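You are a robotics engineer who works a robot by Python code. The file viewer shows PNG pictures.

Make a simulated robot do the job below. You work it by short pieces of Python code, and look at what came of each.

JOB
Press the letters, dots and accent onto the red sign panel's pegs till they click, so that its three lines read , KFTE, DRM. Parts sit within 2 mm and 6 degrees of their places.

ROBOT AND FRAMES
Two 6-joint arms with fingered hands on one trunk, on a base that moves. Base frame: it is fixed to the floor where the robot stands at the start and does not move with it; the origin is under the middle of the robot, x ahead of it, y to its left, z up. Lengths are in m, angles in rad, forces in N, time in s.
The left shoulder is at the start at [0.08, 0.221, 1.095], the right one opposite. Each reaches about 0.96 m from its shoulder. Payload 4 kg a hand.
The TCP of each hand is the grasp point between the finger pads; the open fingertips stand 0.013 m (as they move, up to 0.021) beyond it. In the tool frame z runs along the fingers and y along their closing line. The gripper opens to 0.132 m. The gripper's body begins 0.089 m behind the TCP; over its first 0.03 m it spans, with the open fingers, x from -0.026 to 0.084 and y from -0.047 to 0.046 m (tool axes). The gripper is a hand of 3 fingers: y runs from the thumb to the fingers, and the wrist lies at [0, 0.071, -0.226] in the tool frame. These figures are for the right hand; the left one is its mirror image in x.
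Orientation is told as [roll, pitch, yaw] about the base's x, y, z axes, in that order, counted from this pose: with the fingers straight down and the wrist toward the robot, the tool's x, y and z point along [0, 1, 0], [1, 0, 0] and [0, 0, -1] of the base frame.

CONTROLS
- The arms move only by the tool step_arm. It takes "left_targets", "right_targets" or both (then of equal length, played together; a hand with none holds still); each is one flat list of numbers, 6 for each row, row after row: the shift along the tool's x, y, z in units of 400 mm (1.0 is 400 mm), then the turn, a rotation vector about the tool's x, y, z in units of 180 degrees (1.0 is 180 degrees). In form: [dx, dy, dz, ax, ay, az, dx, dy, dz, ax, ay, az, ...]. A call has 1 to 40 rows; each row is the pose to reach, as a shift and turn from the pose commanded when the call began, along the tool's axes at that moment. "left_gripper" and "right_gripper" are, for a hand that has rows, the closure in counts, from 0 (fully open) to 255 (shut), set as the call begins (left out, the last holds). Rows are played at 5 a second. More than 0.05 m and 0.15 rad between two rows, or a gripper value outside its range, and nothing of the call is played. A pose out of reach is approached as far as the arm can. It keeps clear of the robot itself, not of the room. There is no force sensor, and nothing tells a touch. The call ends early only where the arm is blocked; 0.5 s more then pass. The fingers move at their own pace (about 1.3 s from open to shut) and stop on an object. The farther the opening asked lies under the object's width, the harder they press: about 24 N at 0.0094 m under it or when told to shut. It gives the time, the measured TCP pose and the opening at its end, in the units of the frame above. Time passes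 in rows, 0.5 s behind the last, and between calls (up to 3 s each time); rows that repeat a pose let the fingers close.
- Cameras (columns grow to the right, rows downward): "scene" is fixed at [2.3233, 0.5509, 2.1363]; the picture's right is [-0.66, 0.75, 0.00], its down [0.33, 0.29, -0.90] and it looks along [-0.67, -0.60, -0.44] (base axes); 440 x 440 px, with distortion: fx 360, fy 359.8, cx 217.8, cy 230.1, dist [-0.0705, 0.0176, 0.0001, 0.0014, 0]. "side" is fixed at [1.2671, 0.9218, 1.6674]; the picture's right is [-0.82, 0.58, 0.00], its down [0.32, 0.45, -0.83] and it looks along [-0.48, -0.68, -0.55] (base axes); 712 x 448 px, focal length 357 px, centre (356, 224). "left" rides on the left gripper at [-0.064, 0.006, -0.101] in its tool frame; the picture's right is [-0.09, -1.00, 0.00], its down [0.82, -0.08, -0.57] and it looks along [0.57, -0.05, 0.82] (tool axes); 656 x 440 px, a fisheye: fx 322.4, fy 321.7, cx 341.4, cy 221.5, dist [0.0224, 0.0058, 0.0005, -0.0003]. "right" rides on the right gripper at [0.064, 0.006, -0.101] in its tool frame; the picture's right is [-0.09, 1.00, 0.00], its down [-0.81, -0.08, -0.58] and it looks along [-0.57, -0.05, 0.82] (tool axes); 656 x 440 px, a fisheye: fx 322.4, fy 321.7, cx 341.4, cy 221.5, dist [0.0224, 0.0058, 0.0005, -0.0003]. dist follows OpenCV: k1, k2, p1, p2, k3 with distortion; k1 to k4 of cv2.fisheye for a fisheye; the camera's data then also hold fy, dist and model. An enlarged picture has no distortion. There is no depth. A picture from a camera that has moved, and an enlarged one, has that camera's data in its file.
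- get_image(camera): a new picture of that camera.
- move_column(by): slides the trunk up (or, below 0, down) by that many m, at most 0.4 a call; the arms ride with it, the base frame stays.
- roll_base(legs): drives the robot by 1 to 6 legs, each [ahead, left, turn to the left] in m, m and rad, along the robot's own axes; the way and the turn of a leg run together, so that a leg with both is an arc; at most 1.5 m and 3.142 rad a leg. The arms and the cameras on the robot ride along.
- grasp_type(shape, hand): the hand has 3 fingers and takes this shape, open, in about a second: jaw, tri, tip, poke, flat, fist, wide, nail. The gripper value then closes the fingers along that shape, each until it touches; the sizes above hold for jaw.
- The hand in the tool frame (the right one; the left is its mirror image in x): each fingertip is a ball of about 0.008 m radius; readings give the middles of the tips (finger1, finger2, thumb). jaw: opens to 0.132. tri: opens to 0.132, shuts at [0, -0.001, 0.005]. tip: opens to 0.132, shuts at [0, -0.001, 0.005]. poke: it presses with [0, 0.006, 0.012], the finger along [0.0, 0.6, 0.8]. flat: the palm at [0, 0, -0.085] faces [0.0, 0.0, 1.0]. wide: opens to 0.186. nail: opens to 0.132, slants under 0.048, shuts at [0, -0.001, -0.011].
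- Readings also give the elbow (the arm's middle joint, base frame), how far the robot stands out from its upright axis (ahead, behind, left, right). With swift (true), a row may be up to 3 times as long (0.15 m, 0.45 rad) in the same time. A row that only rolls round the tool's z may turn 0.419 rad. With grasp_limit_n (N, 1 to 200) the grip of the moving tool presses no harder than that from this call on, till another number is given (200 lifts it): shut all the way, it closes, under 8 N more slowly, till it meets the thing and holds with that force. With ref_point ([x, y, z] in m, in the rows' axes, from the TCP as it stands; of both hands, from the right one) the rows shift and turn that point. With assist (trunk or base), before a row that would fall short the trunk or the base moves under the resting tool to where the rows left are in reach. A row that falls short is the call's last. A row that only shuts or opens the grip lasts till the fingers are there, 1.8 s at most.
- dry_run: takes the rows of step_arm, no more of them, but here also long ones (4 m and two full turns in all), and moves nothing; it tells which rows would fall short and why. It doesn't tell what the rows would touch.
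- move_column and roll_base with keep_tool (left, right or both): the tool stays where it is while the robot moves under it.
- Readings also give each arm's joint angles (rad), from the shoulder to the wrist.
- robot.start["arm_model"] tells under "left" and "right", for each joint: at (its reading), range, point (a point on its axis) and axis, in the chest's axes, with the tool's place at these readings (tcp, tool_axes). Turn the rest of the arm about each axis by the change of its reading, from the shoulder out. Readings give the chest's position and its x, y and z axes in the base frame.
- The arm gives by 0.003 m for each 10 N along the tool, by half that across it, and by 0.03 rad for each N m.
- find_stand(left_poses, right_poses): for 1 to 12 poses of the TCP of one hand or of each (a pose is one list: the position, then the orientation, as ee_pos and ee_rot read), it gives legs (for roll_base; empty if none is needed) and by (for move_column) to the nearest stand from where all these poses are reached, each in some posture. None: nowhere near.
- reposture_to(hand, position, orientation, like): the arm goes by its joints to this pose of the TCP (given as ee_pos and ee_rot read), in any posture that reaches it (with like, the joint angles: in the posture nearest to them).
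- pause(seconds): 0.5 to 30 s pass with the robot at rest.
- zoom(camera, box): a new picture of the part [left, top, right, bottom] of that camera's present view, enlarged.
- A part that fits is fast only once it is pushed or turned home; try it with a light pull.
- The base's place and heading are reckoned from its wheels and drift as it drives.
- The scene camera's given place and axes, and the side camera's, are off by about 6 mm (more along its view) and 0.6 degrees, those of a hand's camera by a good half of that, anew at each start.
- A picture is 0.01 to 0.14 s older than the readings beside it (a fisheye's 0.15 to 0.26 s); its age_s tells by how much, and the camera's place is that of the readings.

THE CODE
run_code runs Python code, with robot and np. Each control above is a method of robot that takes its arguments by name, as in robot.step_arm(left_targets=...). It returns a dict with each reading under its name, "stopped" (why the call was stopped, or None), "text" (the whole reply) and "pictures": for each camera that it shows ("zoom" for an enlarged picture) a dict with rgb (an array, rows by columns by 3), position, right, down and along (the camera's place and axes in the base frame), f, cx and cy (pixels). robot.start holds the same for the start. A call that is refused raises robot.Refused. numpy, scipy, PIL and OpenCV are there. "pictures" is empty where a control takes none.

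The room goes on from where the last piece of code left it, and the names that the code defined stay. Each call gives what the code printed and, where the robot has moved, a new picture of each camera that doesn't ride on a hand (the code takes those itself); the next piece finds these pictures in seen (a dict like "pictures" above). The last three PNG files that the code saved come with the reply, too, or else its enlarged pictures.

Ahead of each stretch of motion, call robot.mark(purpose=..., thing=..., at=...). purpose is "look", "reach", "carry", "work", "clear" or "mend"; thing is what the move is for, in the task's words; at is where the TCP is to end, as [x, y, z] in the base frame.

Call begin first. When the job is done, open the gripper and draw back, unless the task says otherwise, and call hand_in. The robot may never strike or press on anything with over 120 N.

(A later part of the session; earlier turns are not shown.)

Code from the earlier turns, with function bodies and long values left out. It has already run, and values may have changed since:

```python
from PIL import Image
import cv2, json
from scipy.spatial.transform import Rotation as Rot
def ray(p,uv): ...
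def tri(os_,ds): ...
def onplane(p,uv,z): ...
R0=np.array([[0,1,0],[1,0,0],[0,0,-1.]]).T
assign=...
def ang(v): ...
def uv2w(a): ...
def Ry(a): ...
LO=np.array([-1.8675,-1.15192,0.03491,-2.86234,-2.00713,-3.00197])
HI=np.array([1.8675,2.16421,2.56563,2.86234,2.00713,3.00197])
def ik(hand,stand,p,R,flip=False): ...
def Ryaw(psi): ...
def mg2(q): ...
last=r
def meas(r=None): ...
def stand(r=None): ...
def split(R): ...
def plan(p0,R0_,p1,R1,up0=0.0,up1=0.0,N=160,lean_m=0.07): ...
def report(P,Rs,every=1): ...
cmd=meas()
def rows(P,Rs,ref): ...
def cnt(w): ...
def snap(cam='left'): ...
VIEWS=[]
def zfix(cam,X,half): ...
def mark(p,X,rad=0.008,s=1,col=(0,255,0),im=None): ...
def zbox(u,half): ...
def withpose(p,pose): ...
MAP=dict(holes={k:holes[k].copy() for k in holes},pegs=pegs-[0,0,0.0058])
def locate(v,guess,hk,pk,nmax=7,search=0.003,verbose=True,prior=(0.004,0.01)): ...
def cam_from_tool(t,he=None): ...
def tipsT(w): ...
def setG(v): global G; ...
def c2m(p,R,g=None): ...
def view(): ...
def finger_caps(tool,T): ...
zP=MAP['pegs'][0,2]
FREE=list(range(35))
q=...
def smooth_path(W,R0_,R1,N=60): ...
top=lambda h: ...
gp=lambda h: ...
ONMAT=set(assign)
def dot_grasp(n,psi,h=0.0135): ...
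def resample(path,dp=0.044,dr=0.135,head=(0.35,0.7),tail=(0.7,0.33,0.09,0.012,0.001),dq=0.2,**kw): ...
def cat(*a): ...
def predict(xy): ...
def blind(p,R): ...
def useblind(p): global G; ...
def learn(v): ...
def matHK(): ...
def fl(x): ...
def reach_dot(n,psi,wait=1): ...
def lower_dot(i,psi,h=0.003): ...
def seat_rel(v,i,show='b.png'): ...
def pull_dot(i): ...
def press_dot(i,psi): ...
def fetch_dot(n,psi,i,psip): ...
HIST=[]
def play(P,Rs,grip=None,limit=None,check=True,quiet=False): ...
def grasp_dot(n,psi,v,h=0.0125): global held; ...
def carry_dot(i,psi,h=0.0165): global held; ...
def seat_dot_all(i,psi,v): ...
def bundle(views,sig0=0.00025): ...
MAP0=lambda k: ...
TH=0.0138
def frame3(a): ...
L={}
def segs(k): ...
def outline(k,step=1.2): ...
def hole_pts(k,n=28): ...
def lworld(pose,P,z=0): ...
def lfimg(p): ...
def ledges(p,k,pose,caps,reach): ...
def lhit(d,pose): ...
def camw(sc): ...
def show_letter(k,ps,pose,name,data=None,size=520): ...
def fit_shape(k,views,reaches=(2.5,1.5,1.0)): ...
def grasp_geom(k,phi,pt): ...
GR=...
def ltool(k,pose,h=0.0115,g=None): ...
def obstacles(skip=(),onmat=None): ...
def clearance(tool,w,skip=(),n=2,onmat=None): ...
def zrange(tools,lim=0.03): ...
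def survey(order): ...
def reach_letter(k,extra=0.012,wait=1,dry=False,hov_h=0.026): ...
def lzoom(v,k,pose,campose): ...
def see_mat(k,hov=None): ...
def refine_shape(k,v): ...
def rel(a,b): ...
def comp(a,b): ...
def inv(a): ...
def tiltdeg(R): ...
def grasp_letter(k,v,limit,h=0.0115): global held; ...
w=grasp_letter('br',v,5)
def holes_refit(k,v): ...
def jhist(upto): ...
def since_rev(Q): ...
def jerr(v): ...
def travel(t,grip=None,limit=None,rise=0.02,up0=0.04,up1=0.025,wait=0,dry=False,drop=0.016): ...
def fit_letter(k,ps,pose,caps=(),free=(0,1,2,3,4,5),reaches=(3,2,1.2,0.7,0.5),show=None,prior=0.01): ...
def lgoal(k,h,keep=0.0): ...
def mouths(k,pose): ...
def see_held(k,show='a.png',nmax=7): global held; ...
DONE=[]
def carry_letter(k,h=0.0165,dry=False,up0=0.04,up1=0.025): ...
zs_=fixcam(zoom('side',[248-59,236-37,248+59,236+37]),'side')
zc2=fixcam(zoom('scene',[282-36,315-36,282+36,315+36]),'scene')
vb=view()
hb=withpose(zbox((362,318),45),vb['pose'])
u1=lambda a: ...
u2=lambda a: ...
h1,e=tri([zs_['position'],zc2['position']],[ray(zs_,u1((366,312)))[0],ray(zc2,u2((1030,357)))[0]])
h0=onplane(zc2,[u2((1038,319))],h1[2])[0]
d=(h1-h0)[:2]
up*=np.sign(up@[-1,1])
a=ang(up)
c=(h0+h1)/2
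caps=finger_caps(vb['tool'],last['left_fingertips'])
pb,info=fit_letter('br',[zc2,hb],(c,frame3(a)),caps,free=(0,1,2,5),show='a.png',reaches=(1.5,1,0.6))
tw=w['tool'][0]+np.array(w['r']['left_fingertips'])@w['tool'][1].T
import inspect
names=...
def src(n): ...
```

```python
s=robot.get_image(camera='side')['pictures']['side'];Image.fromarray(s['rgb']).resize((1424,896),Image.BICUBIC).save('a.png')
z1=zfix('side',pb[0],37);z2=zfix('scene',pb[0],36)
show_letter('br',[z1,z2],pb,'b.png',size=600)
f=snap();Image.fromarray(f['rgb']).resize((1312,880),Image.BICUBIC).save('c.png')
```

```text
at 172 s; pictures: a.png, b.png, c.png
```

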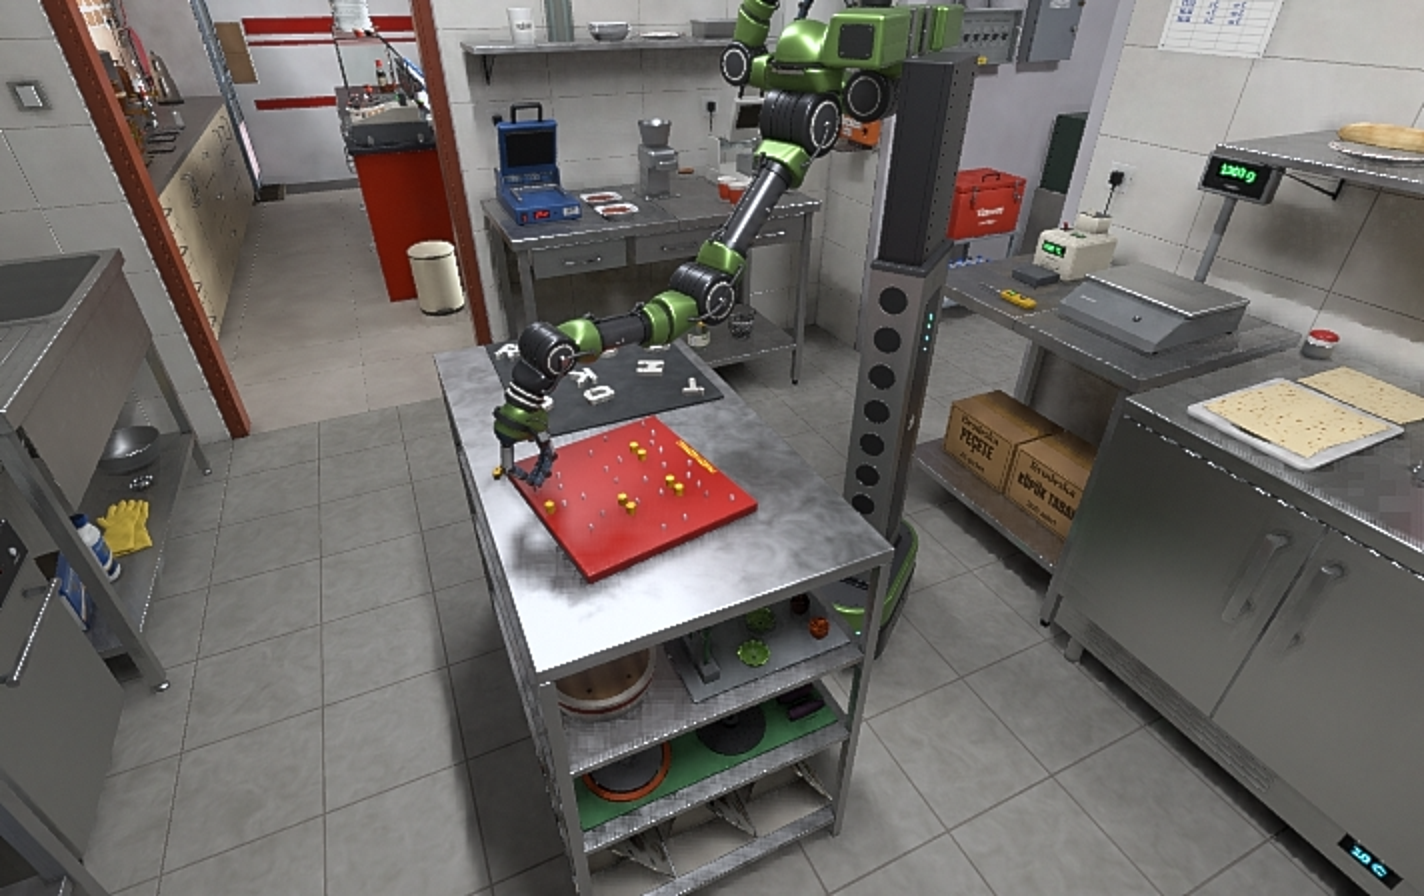

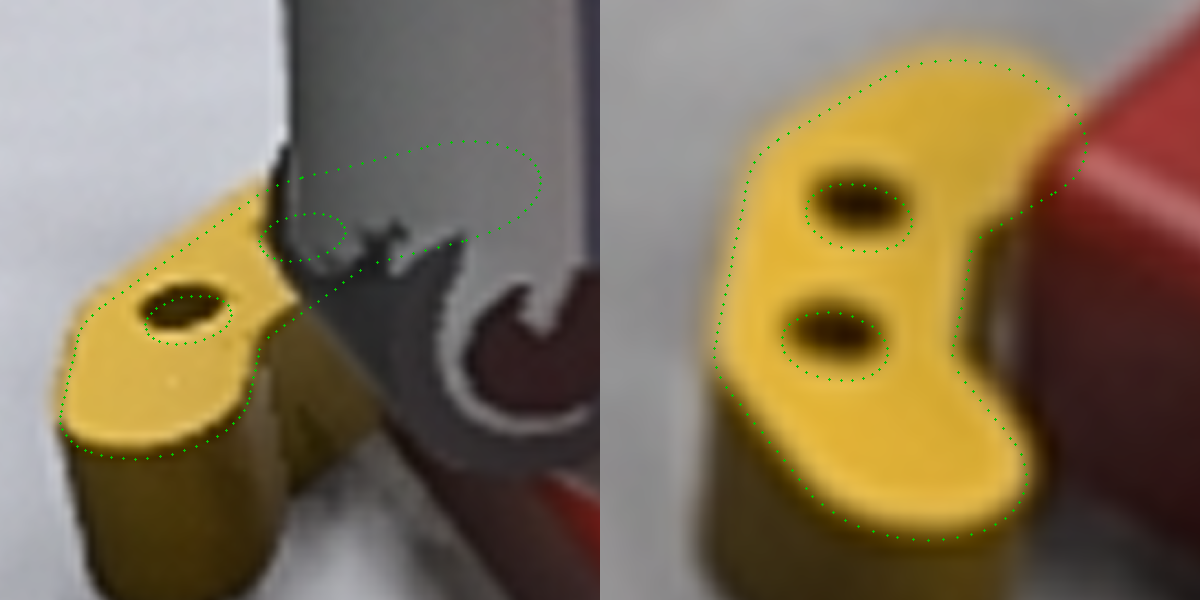

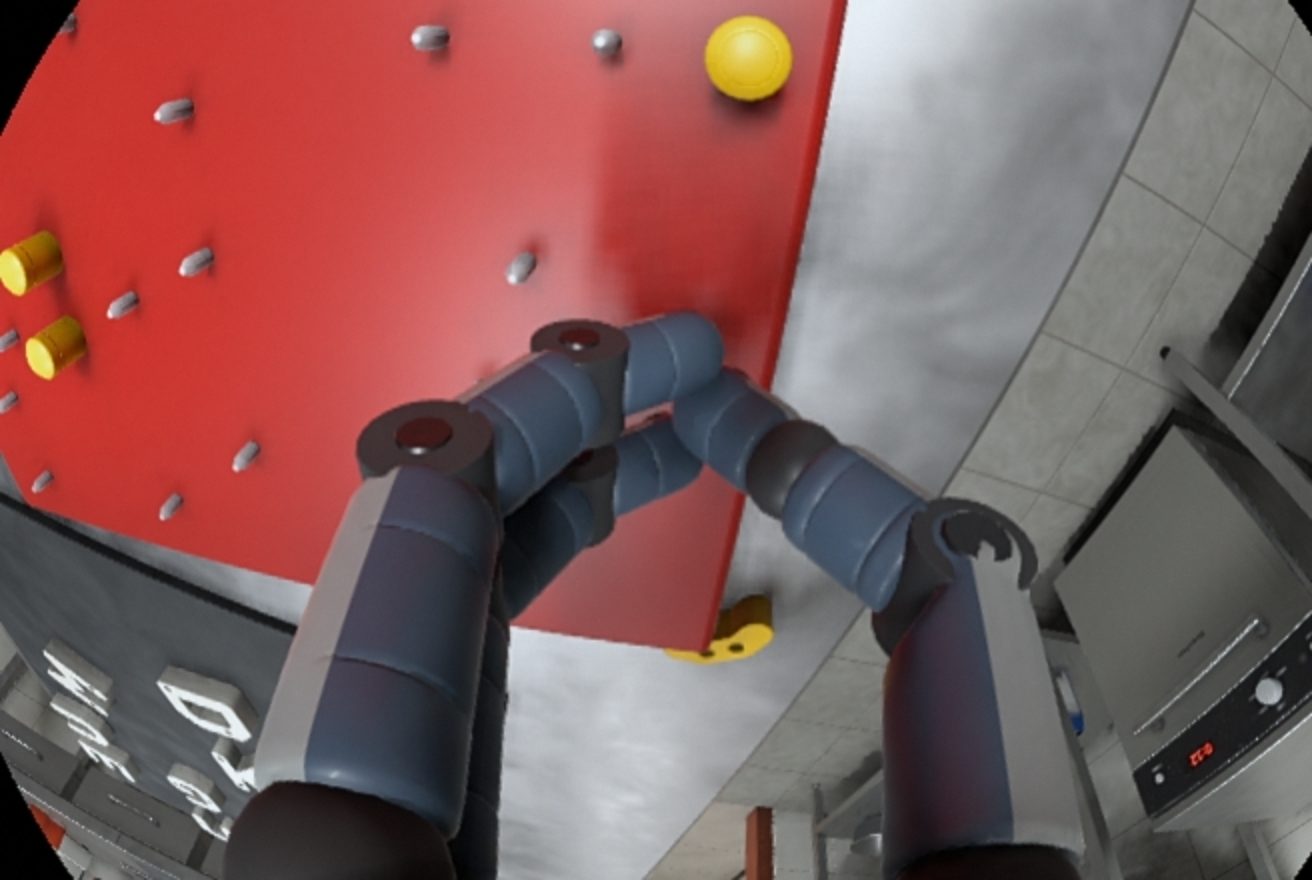

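```python
for i,v_ in list(enumerate(VIEWS))[-14:]:
    r=v_['r'];print(i,r['clock'],r['left_gripper_width'],r['left_fingertips'],np.round(r['left_ee_pos'],4),'lz' in v_)
print(w['r']['clock'])
ims=[cv2.resize(x['lz']['rgb'],(660,660*x['lz']['rgb'].shape[0]//x['lz']['rgb'].shape[1])) for x in VIEWS if 'lz' in x]
print(len(ims),[i.shape for i in ims])
Image.fromarray(np.hstack(ims[:2])).save('a.png')
Image.fromarray(w['full']['rgb']).resize((1312,880),Image.BICUBIC).save('b.png')
P_,R_,s_,c_=HIST[-1]
for p,R in zip(P_,R_): 
    y,t=split(R);print(p,round(np.degrees(y)),round(np.degrees(np.linalg.norm(t))))
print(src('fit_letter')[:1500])
```

```text
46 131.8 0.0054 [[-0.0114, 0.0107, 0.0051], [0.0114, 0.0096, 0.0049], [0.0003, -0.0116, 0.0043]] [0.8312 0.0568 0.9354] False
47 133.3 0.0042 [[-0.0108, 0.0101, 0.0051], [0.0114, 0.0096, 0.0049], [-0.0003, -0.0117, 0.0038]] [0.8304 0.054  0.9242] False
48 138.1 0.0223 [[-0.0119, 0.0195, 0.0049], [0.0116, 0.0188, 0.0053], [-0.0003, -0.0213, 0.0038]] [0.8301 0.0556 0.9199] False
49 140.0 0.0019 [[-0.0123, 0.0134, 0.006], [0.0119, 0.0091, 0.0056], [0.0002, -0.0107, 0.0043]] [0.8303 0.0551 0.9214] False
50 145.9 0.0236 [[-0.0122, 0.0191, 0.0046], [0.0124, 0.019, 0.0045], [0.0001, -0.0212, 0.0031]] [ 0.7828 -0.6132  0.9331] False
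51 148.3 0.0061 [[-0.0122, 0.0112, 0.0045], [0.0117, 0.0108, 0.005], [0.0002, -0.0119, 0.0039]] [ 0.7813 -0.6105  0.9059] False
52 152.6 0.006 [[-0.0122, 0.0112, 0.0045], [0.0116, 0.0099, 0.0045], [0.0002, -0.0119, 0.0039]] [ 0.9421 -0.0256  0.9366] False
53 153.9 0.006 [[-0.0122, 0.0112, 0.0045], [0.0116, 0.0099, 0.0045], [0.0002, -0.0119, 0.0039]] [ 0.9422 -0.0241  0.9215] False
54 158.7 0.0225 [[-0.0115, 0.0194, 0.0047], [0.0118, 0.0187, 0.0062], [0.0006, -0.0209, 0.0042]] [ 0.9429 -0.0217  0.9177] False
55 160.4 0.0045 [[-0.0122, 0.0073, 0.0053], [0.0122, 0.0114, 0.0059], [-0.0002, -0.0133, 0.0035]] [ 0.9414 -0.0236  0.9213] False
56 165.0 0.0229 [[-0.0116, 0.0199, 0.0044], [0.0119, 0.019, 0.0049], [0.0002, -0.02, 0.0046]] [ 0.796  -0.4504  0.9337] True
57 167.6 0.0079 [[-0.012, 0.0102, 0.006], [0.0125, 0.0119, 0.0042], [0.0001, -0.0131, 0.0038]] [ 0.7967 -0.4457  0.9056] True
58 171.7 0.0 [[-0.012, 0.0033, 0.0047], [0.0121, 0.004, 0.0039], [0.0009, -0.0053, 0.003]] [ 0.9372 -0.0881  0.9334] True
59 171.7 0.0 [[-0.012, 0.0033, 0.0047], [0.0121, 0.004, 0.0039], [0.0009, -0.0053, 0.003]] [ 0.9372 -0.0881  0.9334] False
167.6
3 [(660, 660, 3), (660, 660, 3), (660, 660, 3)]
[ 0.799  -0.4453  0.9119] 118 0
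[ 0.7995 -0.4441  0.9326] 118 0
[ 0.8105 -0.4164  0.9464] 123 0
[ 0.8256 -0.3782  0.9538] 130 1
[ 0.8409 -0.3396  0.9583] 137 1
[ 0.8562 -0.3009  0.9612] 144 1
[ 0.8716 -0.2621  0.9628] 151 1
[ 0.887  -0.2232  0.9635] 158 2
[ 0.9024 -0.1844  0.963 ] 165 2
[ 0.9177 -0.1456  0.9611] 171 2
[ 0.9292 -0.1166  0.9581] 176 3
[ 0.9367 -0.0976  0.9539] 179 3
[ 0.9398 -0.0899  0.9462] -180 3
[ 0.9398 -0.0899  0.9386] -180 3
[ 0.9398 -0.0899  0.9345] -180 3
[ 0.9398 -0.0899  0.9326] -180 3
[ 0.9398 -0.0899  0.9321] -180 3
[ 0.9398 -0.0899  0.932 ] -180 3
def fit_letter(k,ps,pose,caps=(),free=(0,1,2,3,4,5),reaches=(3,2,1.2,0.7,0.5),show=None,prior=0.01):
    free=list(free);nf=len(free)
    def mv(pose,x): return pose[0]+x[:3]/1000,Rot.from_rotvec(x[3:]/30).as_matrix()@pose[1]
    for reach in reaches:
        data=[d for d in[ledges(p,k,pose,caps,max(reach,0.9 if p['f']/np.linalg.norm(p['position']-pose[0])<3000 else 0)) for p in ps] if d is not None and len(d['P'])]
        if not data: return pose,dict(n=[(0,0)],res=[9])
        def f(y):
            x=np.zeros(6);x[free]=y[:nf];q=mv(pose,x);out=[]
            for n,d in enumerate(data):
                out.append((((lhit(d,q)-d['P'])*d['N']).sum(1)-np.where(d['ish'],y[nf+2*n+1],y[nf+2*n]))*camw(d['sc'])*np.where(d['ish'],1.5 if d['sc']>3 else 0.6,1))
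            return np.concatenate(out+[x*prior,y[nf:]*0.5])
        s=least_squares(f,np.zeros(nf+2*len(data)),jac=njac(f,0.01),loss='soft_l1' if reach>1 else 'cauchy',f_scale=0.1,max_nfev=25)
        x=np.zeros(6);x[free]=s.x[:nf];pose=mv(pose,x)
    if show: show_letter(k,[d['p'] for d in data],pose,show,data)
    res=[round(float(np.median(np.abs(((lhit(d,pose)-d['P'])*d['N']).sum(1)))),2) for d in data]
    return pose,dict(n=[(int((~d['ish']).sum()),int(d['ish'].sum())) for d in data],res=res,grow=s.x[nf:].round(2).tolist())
at 172 s; pictures: a.png, b.png
```

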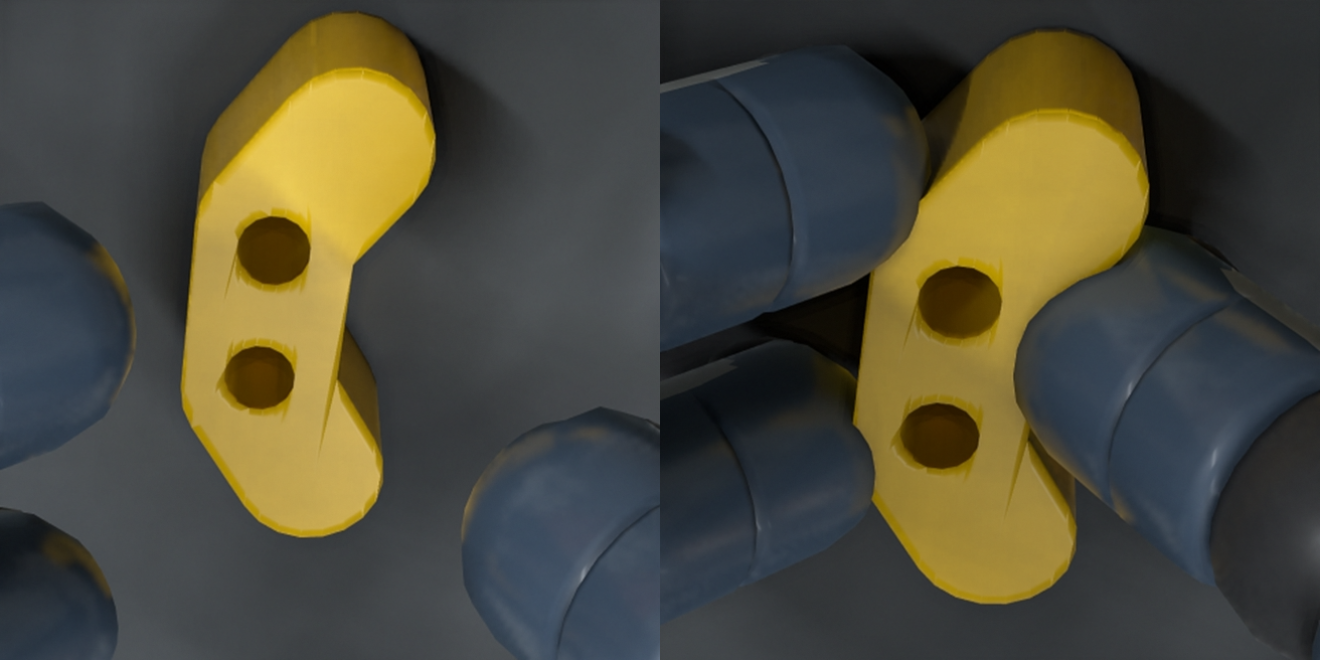

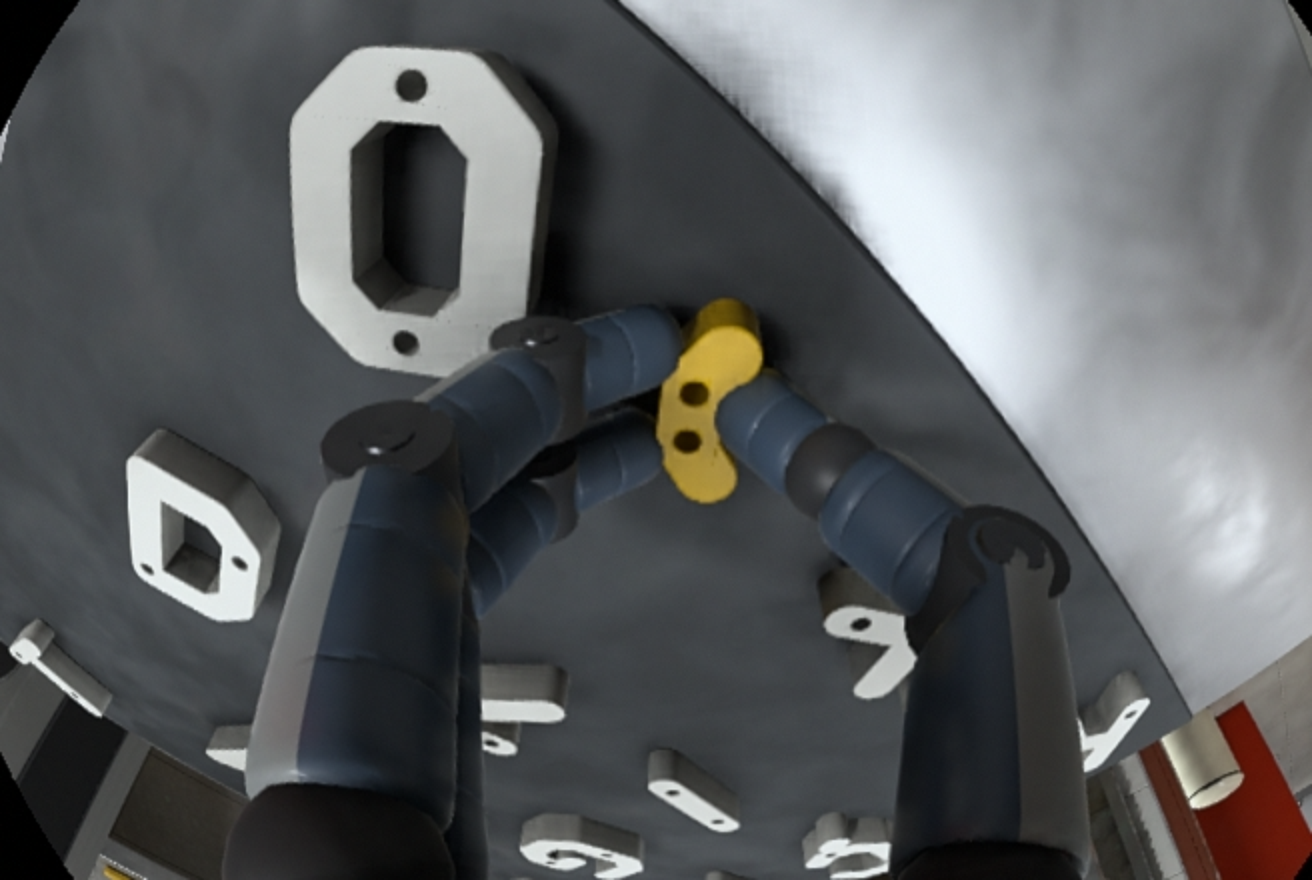

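```python
print(LO,HI)
s=stand()
for name,p in (('table',np.array([0.935,-0.235,0.897])),('table2',np.array([0.90,-0.235,0.897])),('pegs',np.array([0.934,-0.082,0.919]))):
    for zc in (1.44,1.46,1.48):
        ok=[ps for ps in range(-200,201,2) if mg2(ik('left',s[:3]+(zc,),blind(p,R0)[0],Ryaw(np.radians(ps))))>0.02 and abs(ps)<=180]
        runs=np.split(np.array(ok),np.nonzero(np.diff(ok)>2)[0]+1) if ok else []
        print(name,zc,[(r[0],r[-1]) for r in runs])
for ps in (60,70,75,80,116,-64,-75,-80):
    print(ps,ik('left',s,blind(np.array([0.935,-0.235,0.897]),R0)[0],Ryaw(np.radians(ps))))
for phi,pt in ((180,(0,0)),(162.5,(7.1,-3)),(162.5,(-7.1,-3)),(-162.5,(7.1,-3)),(-162.5,(-7.1,-3)),(155,(-7.1,-3)),(155,(7.1,-3)),(-155,(-7.1,-3)),(-155,(7.1,-3)),(0,(0,0))):
    print(phi,pt,grasp_geom('br',phi,pt))
```

```text
[-1.8675 -1.1519  0.0349 -2.8623 -2.0071 -3.002 ] [1.8675 2.1642 2.5656 2.8623 2.0071 3.002 ]
table 1.44 [(np.int64(-178), np.int64(-118)), (np.int64(108), np.int64(166))]
table 1.46 [(np.int64(-178), np.int64(-128)), (np.int64(116), np.int64(168))]
table 1.48 [(np.int64(-180), np.int64(-138)), (np.int64(126), np.int64(168)), (np.int64(180), np.int64(180))]
table2 1.44 [(np.int64(-178), np.int64(-90)), (np.int64(78), np.int64(166))]
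table2 1.46 [(np.int64(-178), np.int64(-100)), (np.int64(86), np.int64(166))]
table2 1.48 [(np.int64(-180), np.int64(-108)), (np.int64(96), np.int64(166)), (np.int64(180), np.int64(180))]
pegs 1.44 [(np.int64(-180), np.int64(-180)), (np.int64(-164), np.int64(-98)), (np.int64(112), np.int64(180))]
pegs 1.46 [(np.int64(-180), np.int64(-180)), (np.int64(-166), np.int64(-106)), (np.int64(120), np.int64(180))]
pegs 1.48 [(np.int64(-180), np.int64(-180)), (np.int64(-166), np.int64(-114)), (np.int64(130), np.int64(180))]
60 None
70 None
75 None
80 None
116 [ 1.1286  0.8061  0.6072  0.6805 -1.1576  1.8297]
-64 None
-75 None
-80 None
180 (0, 0) {'phi': 180, 'c': array([-0. , -3.1]), 'w': np.float64(0.010200000000005274), 'ang': (-19, 20, 1), 'df': np.float64(-0.1)}
162.5 (7.1, -3) {'phi': 162.5, 'c': array([ 7.9645, -0.2581]), 'w': np.float64(0.015550000000004971), 'ang': (8, 53, -22), 'df': np.float64(10.3)}
162.5 (-7.1, -3) {'phi': 162.5, 'c': array([-6.6677, -1.629 ]), 'w': np.float64(0.008625000000005364), 'ang': (-18, 17, 18), 'df': np.float64(-0.1)}
-162.5 (7.1, -3) {'phi': -162.5, 'c': array([ 6.694 , -1.7125]), 'w': np.float64(0.008600000000005366), 'ang': (-18, 18, -18), 'df': np.float64(0.0)}
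-162.5 (-7.1, -3) {'phi': -162.5, 'c': array([-8.0059, -0.1269]), 'w': np.float64(0.01587500000000495), 'ang': (-53, -7, 22), 'df': np.float64(-10.5)}
155 (-7.1, -3) {'phi': 155, 'c': array([-6.3604, -1.414 ]), 'w': np.float64(0.00940000000000532), 'ang': (-13, 24, -24), 'df': np.float64(2.0)}
155 (7.1, -3) {'phi': 155, 'c': array([ 8.3309, -0.3604]), 'w': np.float64(0.017375000000004866), 'ang': (5, 57, -18), 'df': np.float64(12.1)}
-155 (-7.1, -3) {'phi': -155, 'c': array([-8.389 , -0.2358]), 'w': np.float64(0.017700000000004847), 'ang': (-56, -4, 17), 'df': np.float64(-12.4)}
-155 (7.1, -3) {'phi': -155, 'c': array([ 6.3763, -1.4479]), 'w': np.float64(0.009475000000005316), 'ang': (-26, 14, 26), 'df': np.float64(-2.1)}
0 (0, 0) {'phi': 0, 'c': array([ 0.    , -0.1125]), 'w': np.float64(0.015675000000004963), 'ang': (9, -10, 1), 'df': np.float64(-0.2)}
at 172 s; pictures: none, as the robot has not moved
```

```python
s=stand()
def ftool(c,psi,w_,z):  # tool pose whose two finger balls are centred over xy c, ball centres at height z
    R=Ryaw(np.radians(psi));return np.r_[c[:2],z]-R@np.array([0,w_/2+0.008,0.0047]),R
def win(f,zc):
    ok=[ps for ps in range(-180,181,2) if mg2(ik('left',s[:3]+(zc,),*blind(*f(ps))))>0.02]
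    runs=np.split(np.array(ok),np.nonzero(np.diff(ok)>2)[0]+1) if ok else []
    return [(int(r[0]),int(r[-1])) for r in runs]
for zc in (1.30,1.33,1.36,1.38,1.40,1.42,1.44):
    print(zc,'start w80',win(lambda ps:ftool(pb[0],ps,0.08,0.904),zc),'| end w80',win(lambda ps:ftool(np.array([0.925,-0.235]),ps,0.08,0.904),zc),'| pick',win(lambda ps:(np.array([0.925,-0.235,0.897]),Ryaw(np.radians(ps))),zc),'| pegs',win(lambda ps:(np.array([0.934,-0.082,0.919]),Ryaw(np.radians(ps))),zc))
for k in GR:
    if k=='br': continue
    print(k,L[k]['mat'][0][:2].round(3),zrange([ltool(k,L[k]['mat'],0.01)]),zrange([ltool(k,L[k]['goal'],0.01)]))
```

```text
1.3 start w80 [(-174, -56), (52, 168)] | end w80 [(-176, -74), (62, 164)] | pick [(-176, -66), (54, 164)] | pegs [(-162, -58), (72, 178)]
1.33 start w80 [(-174, -74), (70, 168)] | end w80 [(-176, -68), (56, 166)] | pick [(-176, -74), (62, 166)] | pegs [(-164, -64), (80, 178)]
1.36 start w80 [(-174, -100), (94, 170)] | end w80 [(-178, -58), (46, 166)] | pick [(-178, -82), (70, 166)] | pegs [(-164, -72), (88, 178)]
1.38 start w80 [(-174, -118), (112, 170)] | end w80 [(-178, -46), (34, 166)] | pick [(-178, -88), (78, 166)] | pegs [(-180, -180), (-164, -78), (92, 180)]
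1.4 start w80 [(-176, -142), (138, 170)] | end w80 [(-178, -70), (58, 166)] | pick [(-178, -96), (84, 166)] | pegs [(-180, -180), (-164, -84), (100, 180)]
1.42 start w80 [] | end w80 [(-178, -92), (82, 166)] | pick [(-178, -102), (92, 166)] | pegs [(-180, -180), (-164, -90), (106, 180)]
1.44 start w80 [] | end w80 [(-178, -116), (106, 168)] | pick [(-178, -110), (98, 166)] | pegs [(-180, -180), (-164, -98), (112, 180)]
O [ 0.799 -0.372] (np.float64(1.3), np.float64(1.58)) (np.float64(1.3), np.float64(1.58))
C [ 0.619 -0.656] (np.float64(1.3), np.float64(1.58)) (np.float64(1.3), np.float64(1.46))
I [ 0.643 -0.539] (np.float64(1.3), np.float64(1.58)) (np.float64(1.3), np.float64(1.49))
G [ 0.55  -0.534] (np.float64(1.3), np.float64(1.58)) (np.float64(1.3), np.float64(1.47))
F [ 0.753 -0.531] (np.float64(1.3), np.float64(1.57)) (np.float64(1.3), np.float64(1.58))
R [ 0.749 -0.654] (np.float64(1.43), np.float64(1.49)) (np.float64(1.33), np.float64(1.58))
K [ 0.663 -0.432] (np.float64(1.3), np.float64(1.58)) (np.float64(1.45), np.float64(1.47))
E [ 0.416 -0.558] (np.float64(1.3), np.float64(1.58)) (np.float64(1.42), np.float64(1.58))
T [ 0.483 -0.253] (np.float64(1.44), np.float64(1.58)) (np.float64(1.45), np.float64(1.58))
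U2 [ 0.438 -0.481] (np.float64(1.3), np.float64(1.58)) (np.float64(1.3), np.float64(1.58))
D [ 0.676 -0.339] (np.float64(1.53), np.float64(1.58)) (np.float64(1.3), np.float64(1.58))
U1 [ 0.516 -0.643] (np.float64(1.3), np.float64(1.58)) (np.float64(1.5), np.float64(1.58))
M [ 0.513 -0.381] (np.float64(1.42), np.float64(1.58)) (np.float64(1.42), np.float64(1.58))
at 172 s; pictures: none, as the robot has not moved
```

```python
ab=np.degrees(ang(pb[1][:2,1]));print(ab)
hov=ftool(pb[0][:2]+0.028*pb[1][:2,1],ab,0.08,0.926);t=blind(*hov);t=(t[0]+[0,0,0.07],t[1])
path=plan(cmd[0],cmd[1],t[0],t[1],0.04,0.0)
rs=resample(path,head=(0.3,0.6),tail=(0.6,0.3,0.08))
report(*rs)
print(robot.dry_run(left_targets=rows(*rs,cmd))['text'][:300])
```

```text
116.43484144302533
0 [ 0.9402 -0.0917  0.9443] yaw 179 lean 3 [ 1.277   0.6653  1.0222  0.1048 -1.0466  2.961 ]
1 [ 0.9422 -0.101   0.9586] yaw 175 lean 3 [ 1.2704  0.6703  1.0542  0.1532 -1.0897  2.889 ]
2 [ 0.9457 -0.1165  0.9684] yaw 168 lean 2 [ 1.259   0.6816  1.062   0.2331 -1.126   2.7675]
3 [ 0.9491 -0.1322  0.9744] yaw 160 lean 2 [ 1.2471  0.6964  1.0518  0.3091 -1.1564  2.6478]
4 [ 0.9526 -0.1478  0.9789] yaw 153 lean 2 [ 1.2344  0.7151  1.0301  0.3801 -1.1872  2.5301]
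5 [ 0.9561 -0.1635  0.9829] yaw 146 lean 1 [ 1.221   0.7381  0.9987  0.4454 -1.2198  2.4145]
6 [ 0.9595 -0.1791  0.9865] yaw 138 lean 1 [ 1.2066  0.7657  0.9579  0.5044 -1.2543  2.3007]
7 [ 0.963  -0.1949  0.9901] yaw 131 lean 1 [ 1.1912  0.7982  0.907   0.5564 -1.29    2.1881]
8 [ 0.9665 -0.2106  0.9937] yaw 124 lean 0 [ 1.1748  0.8366  0.8448  0.6012 -1.3258  2.0759]
9 [ 0.9686 -0.2201  0.996 ] yaw 119 lean 0 [ 1.1644  0.8629  0.801   0.6245 -1.3466  2.0081]
10 [ 0.9696 -0.2248  0.9971] yaw 117 lean 0 [ 1.1591  0.8771  0.7769  0.6352 -1.3566  1.9739]
11 [ 0.9699 -0.2261  0.9974] yaw 116 lean 0 [ 1.1576  0.8811  0.7702  0.6379 -1.3592  1.9648]
every row is in reach
left fingertips at the last pose, as now bent (base frame): [[0.978, -0.217, 0.994], [0.956, -0.227, 0.995], [0.97, -0.23, 0.996]]
at 172 s; pictures: scene, side
```

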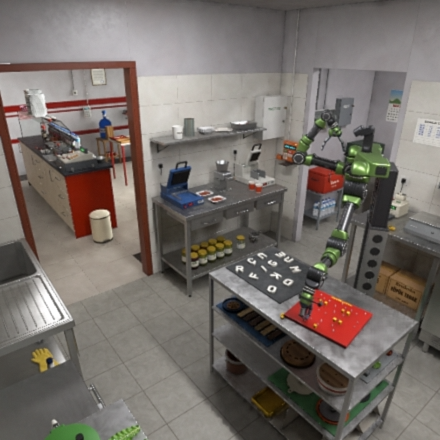

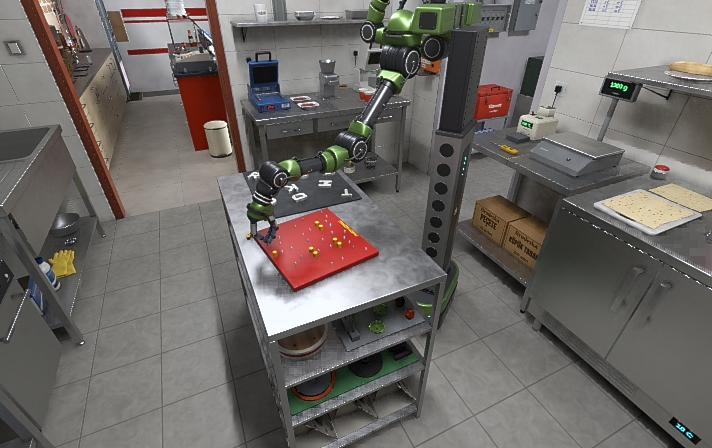

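```python
def column(by):
    global cmd,last
    r=robot.move_column(by=by);c0=last['chest position'][2];last=r;cmd=(cmd[0]+[0,0,by],cmd[1])
    p,R=meas();print('chest',c0,'>',r['chest position'],'stopped',r['stopped'],'err mm',((p-cmd[0])*1000).round(1),'t',r['clock']);return r
robot.mark(purpose='mend',thing='accent (breve)',at=fl(t[0]-[0,0,0.07]))
play(*rs,grip=cnt(0.08),limit=3)
column(-0.07);useblind(hov[0])
v=view();guess=cam_from_tool(c2m(*cmd));v['lz']=lzoom(v,'br',pb,guess)
locate(v,guess,matHK(),FREE,search=0.004,nmax=6);setG(v)
Image.fromarray(v['lz']['rgb']).resize((880,880),Image.BICUBIC).save('a.png')
Image.fromarray(v['full']['rgb']).resize((1312,880),Image.BICUBIC).save('b.png')
print(last['left_fingertips'])
```

```text
rows 12 stopped None t 174.5 pos [ 0.9691 -0.2264  1.0005] err mm [-0.8 -0.3  3.1] rot err [0.1  0.18 0.1 ] w 0.0796 chest 1.4407
chest 1.4407 > [0.0488, -0.2025, 1.3683] stopped None err mm [-1.   0.2  1.6] t 176.0
seen 31:0.02 32:0.04 34:0.14 33:0.09 2:0.01 3:0.03 8:0.02 9:0.03 9:0.03 31:0.04 32:0.04 2:0.01 K.0:0.03 K.1:0.04 O.0:0.04 O.1:0.01
tool in map [ 0.9637 -0.2154  0.9309] yaw 116.55 lean [0.05 0.17] cmd-map mm [  6.2 -10.6  -3.5] [-0.05 -0.17 -0.11]
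[[-0.0122, 0.048, 0.0046], [0.0119, 0.0474, 0.0051], [0.0001, -0.0492, 0.0042]]
at 176 s; pictures: scene, side, a.png, b.png
```

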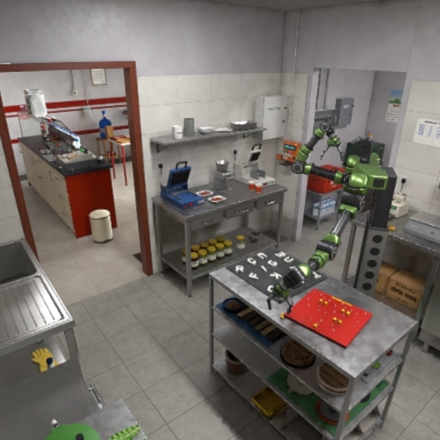

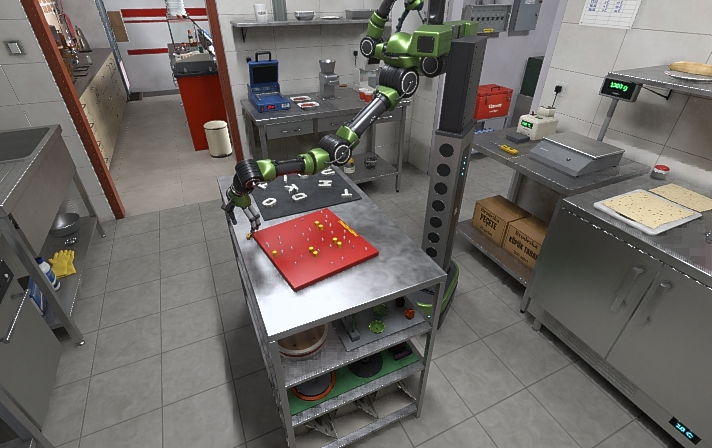

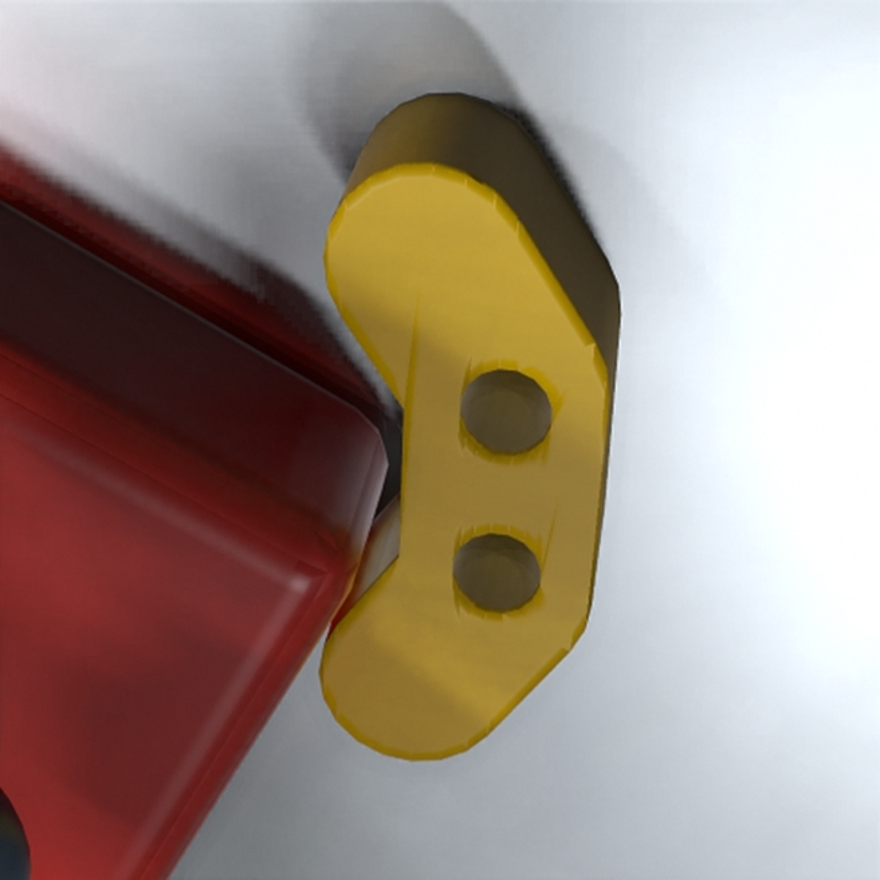

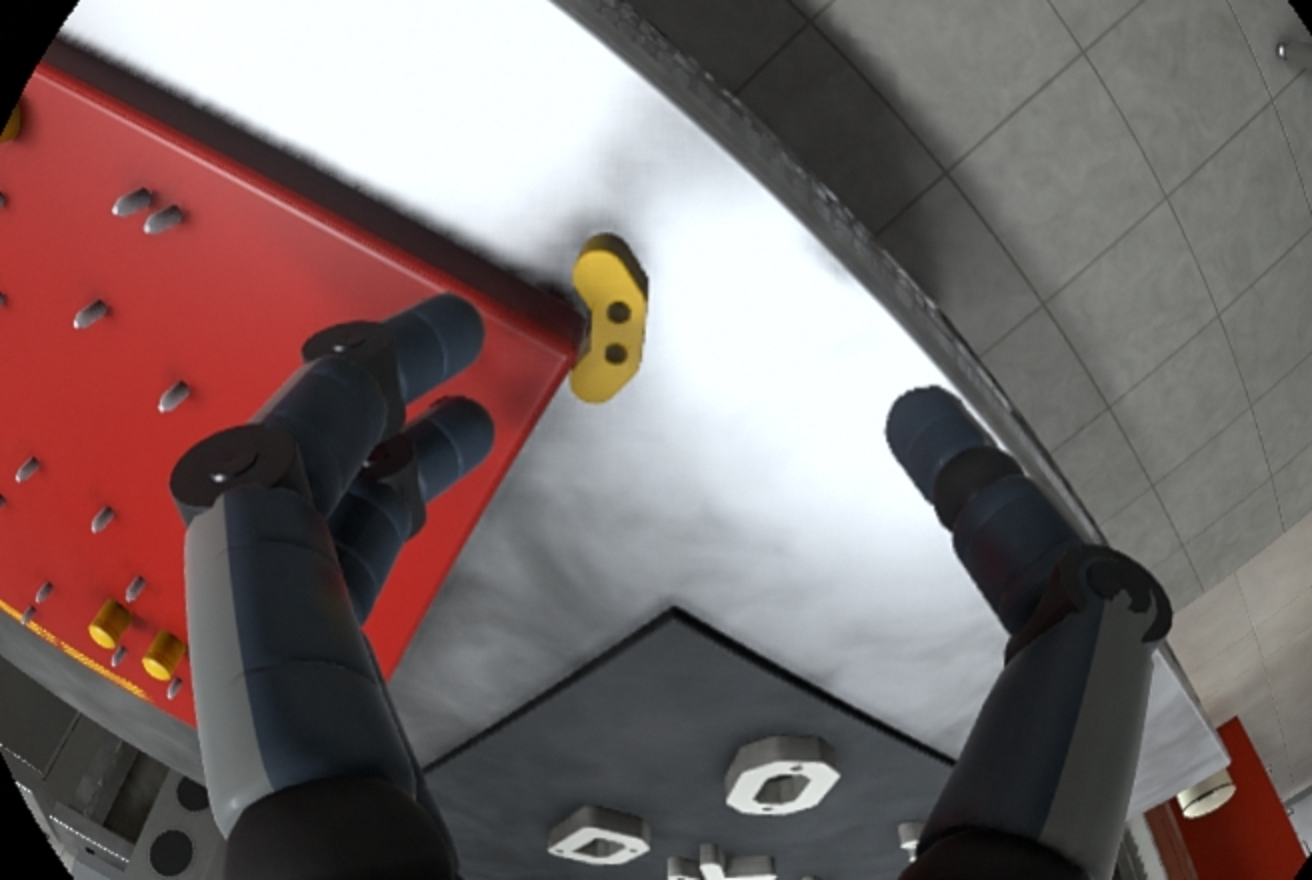

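```python
caps=finger_caps(v['tool'],last['left_fingertips']);p=withpose(v['lz'],v['pose'])
z1=zfix('side',pb[0],37);z2=zfix('scene',pb[0],36)
ph,info=fit_letter('br',[p],pb,caps,free=(0,1,2,5));print(ph[0],np.degrees(ang(ph[1][:2,1])),info)
pb2,info=fit_letter('br',[p,z1,z2],ph,caps,free=(0,1,2,5),show='a.png',reaches=(1.5,1,0.6,0.5));print(pb2[0],np.degrees(ang(pb2[1][:2,1])),info)
print(p['rgb'].shape)
sc=p['rgb'].shape[0]/880
for u in ((0,372),(150,470),(290,562),(335,575),(250,700),(135,875)):
    d=ray(p,np.array([u])*sc)[0];X=p['position']+d*(zP-p['position'][2])/d[2];print(u,X)
for u in ((0,200),(180,310),(350,405),(387,460)):
    d=ray(p,np.array([u])*sc)[0];X=p['position']+d*(pb2[0][2]-TH-p['position'][2])/d[2];print('foot',u,X)
for phi in range(100,205,5):
    best=[]
    for o in np.arange(-14,14.1,0.5):
        yd=np.array([-np.sin(np.radians(phi)),np.cos(np.radians(phi))]);xd=np.array([-yd[1],yd[0]])
        try: g=grasp_geom('br',phi,np.array([0,-2])+o*xd)
        except Exception as e: continue
        if 0<g['w']<0.045 and abs(g['df'])<12: best.append((max(abs(a) for a in g['ang']),o,g['ang'],round(g['w']*1000,1),g['df'],g['c'].round(1).tolist()))
    print(phi,sorted(best)[:2])
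```

```text
[ 0.9547 -0.198   0.8972] 115.9347217803789 {'n': [(49, 56)], 'res': [0.06], 'grow': [-0.03, -0.05]}
[ 0.9548 -0.198   0.8974] 116.16648064863092 {'n': [(43, 56), (40, 43), (64, 56)], 'res': [0.05, 0.28, 0.11], 'grow': [-0.0, -0.04, -0.32, 0.01, -0.01, 0.02]}
(656, 656, 3)
(0, 372) [ 0.9509 -0.1719  0.9046]
(150, 470) [ 0.9499 -0.1816  0.9046]
(290, 562) [ 0.9489 -0.1911  0.9046]
(335, 575) [ 0.9495 -0.1937  0.9046]
(250, 700) [ 0.939  -0.1931  0.9046]
(135, 875) [ 0.923  -0.1924  0.9046]
foot (0, 200) [ 0.9505 -0.1662  0.8836]
foot (180, 310) [ 0.95   -0.1788  0.8836]
foot (350, 405) [ 0.9499 -0.1912  0.8836]
foot (387, 460) [ 0.9477 -0.1951  0.8836]
100 [(44, np.float64(-4.5), (-44, 44, -13), np.float64(32.4), np.float64(3.8), [2.0, 2.9]), (44, np.float64(-4.0), (-41, 44, -11), np.float64(32.4), np.float64(4.7), [2.2, 2.4])]
105 [(39, np.float64(-4.5), (-38, 39, -19), np.float64(31.8), np.float64(5.0), [1.6, 3.1]), (39, np.float64(-4.0), (-35, 39, -16), np.float64(32.0), np.float64(5.8), [1.8, 2.6])]
110 [(37, np.float64(-5.0), (-35, 37, -26), np.float64(30.7), np.float64(4.9), [0.7, 3.6]), (38, np.float64(-5.5), (-38, 34, -29), np.float64(30.5), np.float64(4.2), [0.4, 4.0])]
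115 [(37, np.float64(-6.0), (-35, 35, -37), np.float64(28.8), np.float64(4.0), [-0.7, 4.3]), (37, np.float64(-5.5), (-33, 37, -35), np.float64(29.2), np.float64(4.7), [-0.3, 3.9])]
120 [(41, np.float64(-5.5), (-28, 40, -41), np.float64(27.5), np.float64(5.1), [-1.2, 3.7]), (43, np.float64(-5.0), (-26, 43, -38), np.float64(27.8), np.float64(5.8), [-0.7, 3.4])]
125 [(46, np.float64(-5.0), (-22, 46, -45), np.float64(25.6), np.float64(6.0), [-1.5, 3.1]), (48, np.float64(-5.5), (-24, 43, -48), np.float64(25.3), np.float64(5.3), [-2.0, 3.3])]
130 [(49, np.float64(-11.0), (-49, 19, -49), np.float64(8.5), np.float64(-1.9), [-11.7, 2.5]), (49, np.float64(-10.5), (-46, 22, -49), np.float64(9.2), np.float64(-1.2), [-11.3, 2.3])]
135 [(44, np.float64(-10.5), (-42, 24, -44), np.float64(8.9), np.float64(-1.0), [-11.3, 1.5]), (44, np.float64(-10.0), (-39, 26, -44), np.float64(9.5), np.float64(-0.3), [-10.8, 1.3])]
140 [(39, np.float64(-10.5), (-39, 26, -4), np.float64(8.6), np.float64(-1.0), [-11.3, 0.9]), (39, np.float64(-10.0), (-36, 28, -39), np.float64(9.0), np.float64(-0.4), [-10.8, 0.7])]
145 [(34, np.float64(-10.0), (-34, 31, 1), np.float64(8.8), np.float64(-0.6), [-10.6, 0.3]), (34, np.float64(-9.5), (-32, 33, -34), np.float64(8.9), np.float64(0.0), [-10.2, 0.0])]
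150 [(29, np.float64(-9.0), (-28, 29, 6), np.float64(8.8), np.float64(0.2), [-9.5, -0.4]), (29, np.float64(-8.5), (-25, 29, -29), np.float64(8.9), np.float64(0.8), [-9.0, -0.6])]
155 [(24, np.float64(-8.5), (-24, 24, 11), np.float64(8.8), np.float64(0.0), [-8.8, -0.7]), (24, np.float64(-8.0), (-22, 24, 11), np.float64(8.7), np.float64(0.4), [-8.4, -1.0])]
160 [(19, np.float64(-7.5), (-19, 19, 16), np.float64(8.8), np.float64(-0.2), [-7.7, -1.2]), (19, np.float64(-7.0), (-17, 19, 16), np.float64(8.7), np.float64(0.1), [-7.2, -1.4])]
165 [(21, np.float64(-8.0), (-21, 14, 21), np.float64(9.3), np.float64(-1.7), [-8.0, -0.9]), (21, np.float64(-7.5), (-21, 14, 21), np.float64(9.2), np.float64(-1.4), [-7.5, -1.1])]
170 [(20, np.float64(0.0), (-20, 19, -9), np.float64(10.3), np.float64(2.2), [-0.2, -3.0]), (22, np.float64(-0.5), (-22, 17, -9), np.float64(10.3), np.float64(1.9), [-0.7, -2.9])]
175 [(19, np.float64(0.0), (-19, 19, -4), np.float64(10.2), np.float64(1.0), [-0.1, -3.1]), (21, np.float64(-0.5), (-21, 17, -4), np.float64(10.2), np.float64(0.7), [-0.6, -3.0])]
180 [(20, np.float64(0.0), (-19, 20, 1), np.float64(10.2), np.float64(-0.1), [-0.0, -3.1]), (21, np.float64(-0.5), (-21, 17, 1), np.float64(10.2), np.float64(-0.4), [-0.5, -3.1])]
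185 [(20, np.float64(0.0), (-19, 20, 6), np.float64(10.2), np.float64(-1.3), [0.1, -3.0]), (21, np.float64(-0.5), (-21, 18, 6), np.float64(10.3), np.float64(-1.6), [-0.4, -3.1])]
190 [(21, np.float64(0.0), (-18, 21, 11), np.float64(10.3), np.float64(-2.4), [0.2, -2.9]), (23, np.float64(0.5), (-16, 23, 11), np.float64(10.3), np.float64(-2.1), [0.7, -2.9])]
195 [(20, np.float64(1.0), (-16, 20, 16), np.float64(10.2), np.float64(-2.9), [1.2, -2.6]), (20, np.float64(1.5), (-16, 20, 16), np.float64(10.0), np.float64(-2.6), [1.7, -2.5])]
200 [(21, np.float64(2.5), (-21, 15, 21), np.float64(10.1), np.float64(-3.2), [2.7, -2.2]), (21, np.float64(3.0), (-21, 15, 21), np.float64(9.9), np.float64(-2.9), [3.2, -2.1])]
at 176 s; pictures: a.png
```

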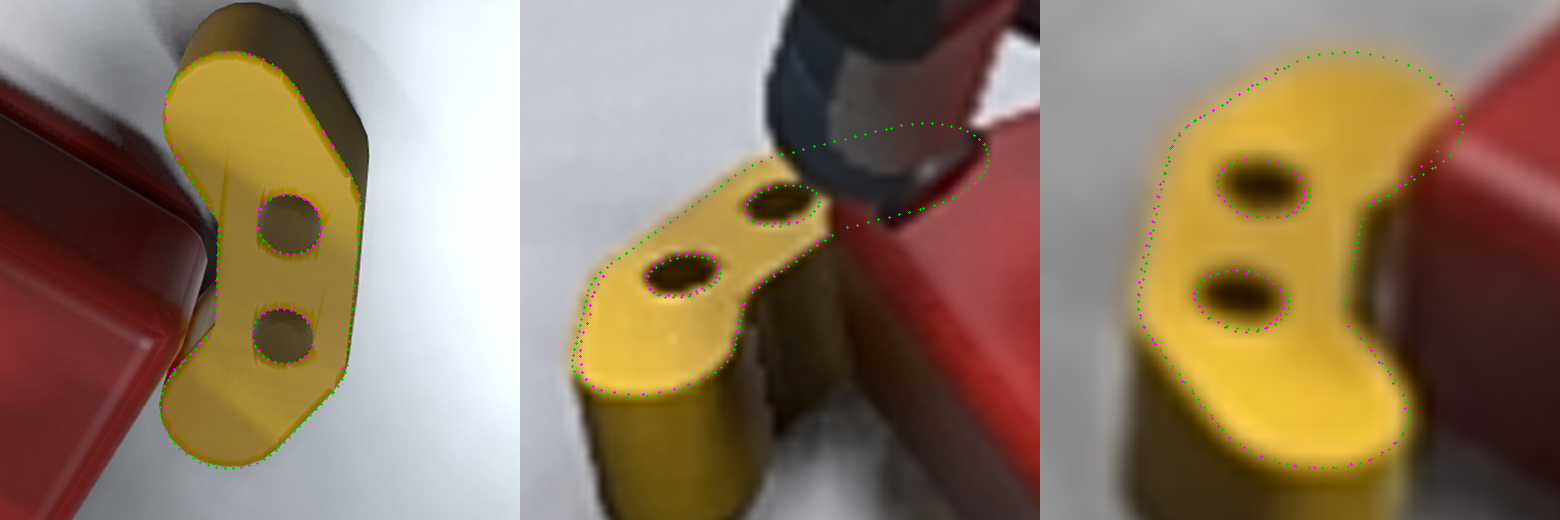

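```python
s=stand()
def ftool2(c,psi,w_,z,lean=0):
    R=Ryaw(np.radians(psi))@Rot.from_rotvec([np.radians(lean),0,0]).as_matrix();return np.r_[c[:2],z]-R@np.array([0,w_/2+0.008,0.0047]),R
t_=ftool2(pb2[0],0,0.08,0.905,5);print('thumb z with lean +5',(t_[0]+t_[1]@tipsT(0.08)[2])[2])
np.set_printoptions(precision=2)
for lean in (0,5,-5):
  for x in (0.92,0.93,0.94,0.95,0.96):
    print(lean,x,[(ps,None if (q:=ik('left',s,*blind(*ftool2(np.array([x,-0.245]),ps,0.08,0.905,lean)))) is None else (round(float(q[2]),2),round(float(q[4]),2))) for ps in (90,60,45,30,15,0,-10)])
np.set_printoptions(precision=4)
```

```text
thumb z with lean +5 0.9141514433351872
0 0.92 [(90, (0.81, -1.57)), (60, (0.7, -1.86)), (45, (0.64, -1.98)), (30, (0.59, -2.09)), (15, (0.55, -2.16)), (0, (0.52, -2.2)), (-10, (0.52, -2.2))]
0 0.93 [(90, (0.71, -1.54)), (60, (0.57, -1.81)), (45, (0.49, -1.92)), (30, (0.4, -2.0)), (15, (0.29, -2.04)), (0, None), (-10, None)]
0 0.94 [(90, (0.59, -1.49)), (60, (0.37, -1.73)), (45, None), (30, None), (15, None), (0, None), (-10, None)]
0 0.95 [(90, (0.41, -1.42)), (60, None), (45, None), (30, None), (15, None), (0, None), (-10, None)]
0 0.96 [(90, None), (60, None), (45, None), (30, None), (15, None), (0, None), (-10, None)]
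5 0.92 [(90, (0.81, -1.58)), (60, (0.58, -1.86)), (45, (0.4, -1.95)), (30, None), (15, None), (0, None), (-10, None)]
5 0.93 [(90, (0.71, -1.55)), (60, (0.38, -1.78)), (45, None), (30, None), (15, None), (0, None), (-10, None)]
5 0.94 [(90, (0.6, -1.51)), (60, None), (45, None), (30, None), (15, None), (0, None), (-10, None)]
5 0.95 [(90, (0.42, -1.45)), (60, None), (45, None), (30, None), (15, None), (0, None), (-10, None)]
5 0.96 [(90, None), (60, None), (45, None), (30, None), (15, None), (0, None), (-10, None)]
-5 0.92 [(90, (0.79, -1.56)), (60, (0.78, -1.85)), (45, (0.78, -1.98)), (30, (0.77, -2.1)), (15, (0.77, -2.19)), (0, (0.77, -2.23)), (-10, (0.77, -2.23))]
-5 0.93 [(90, (0.69, -1.52)), (60, (0.68, -1.81)), (45, (0.68, -1.94)), (30, (0.67, -2.06)), (15, (0.67, -2.14)), (0, (0.67, -2.18)), (-10, (0.67, -2.18))]
-5 0.94 [(90, (0.57, -1.47)), (60, (0.55, -1.76)), (45, (0.54, -1.89)), (30, (0.54, -2.0)), (15, (0.53, -2.07)), (0, (0.53, -2.11)), (-10, (0.53, -2.12))]
-5 0.95 [(90, (0.36, -1.39)), (60, (0.31, -1.66)), (45, (0.28, -1.77)), (30, (0.24, -1.85)), (15, None), (0, None), (-10, None)]
-5 0.96 [(90, None), (60, None), (45, None), (30, None), (15, None), (0, None), (-10, None)]
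at 176 s; pictures: none, as the robot has not moved
```

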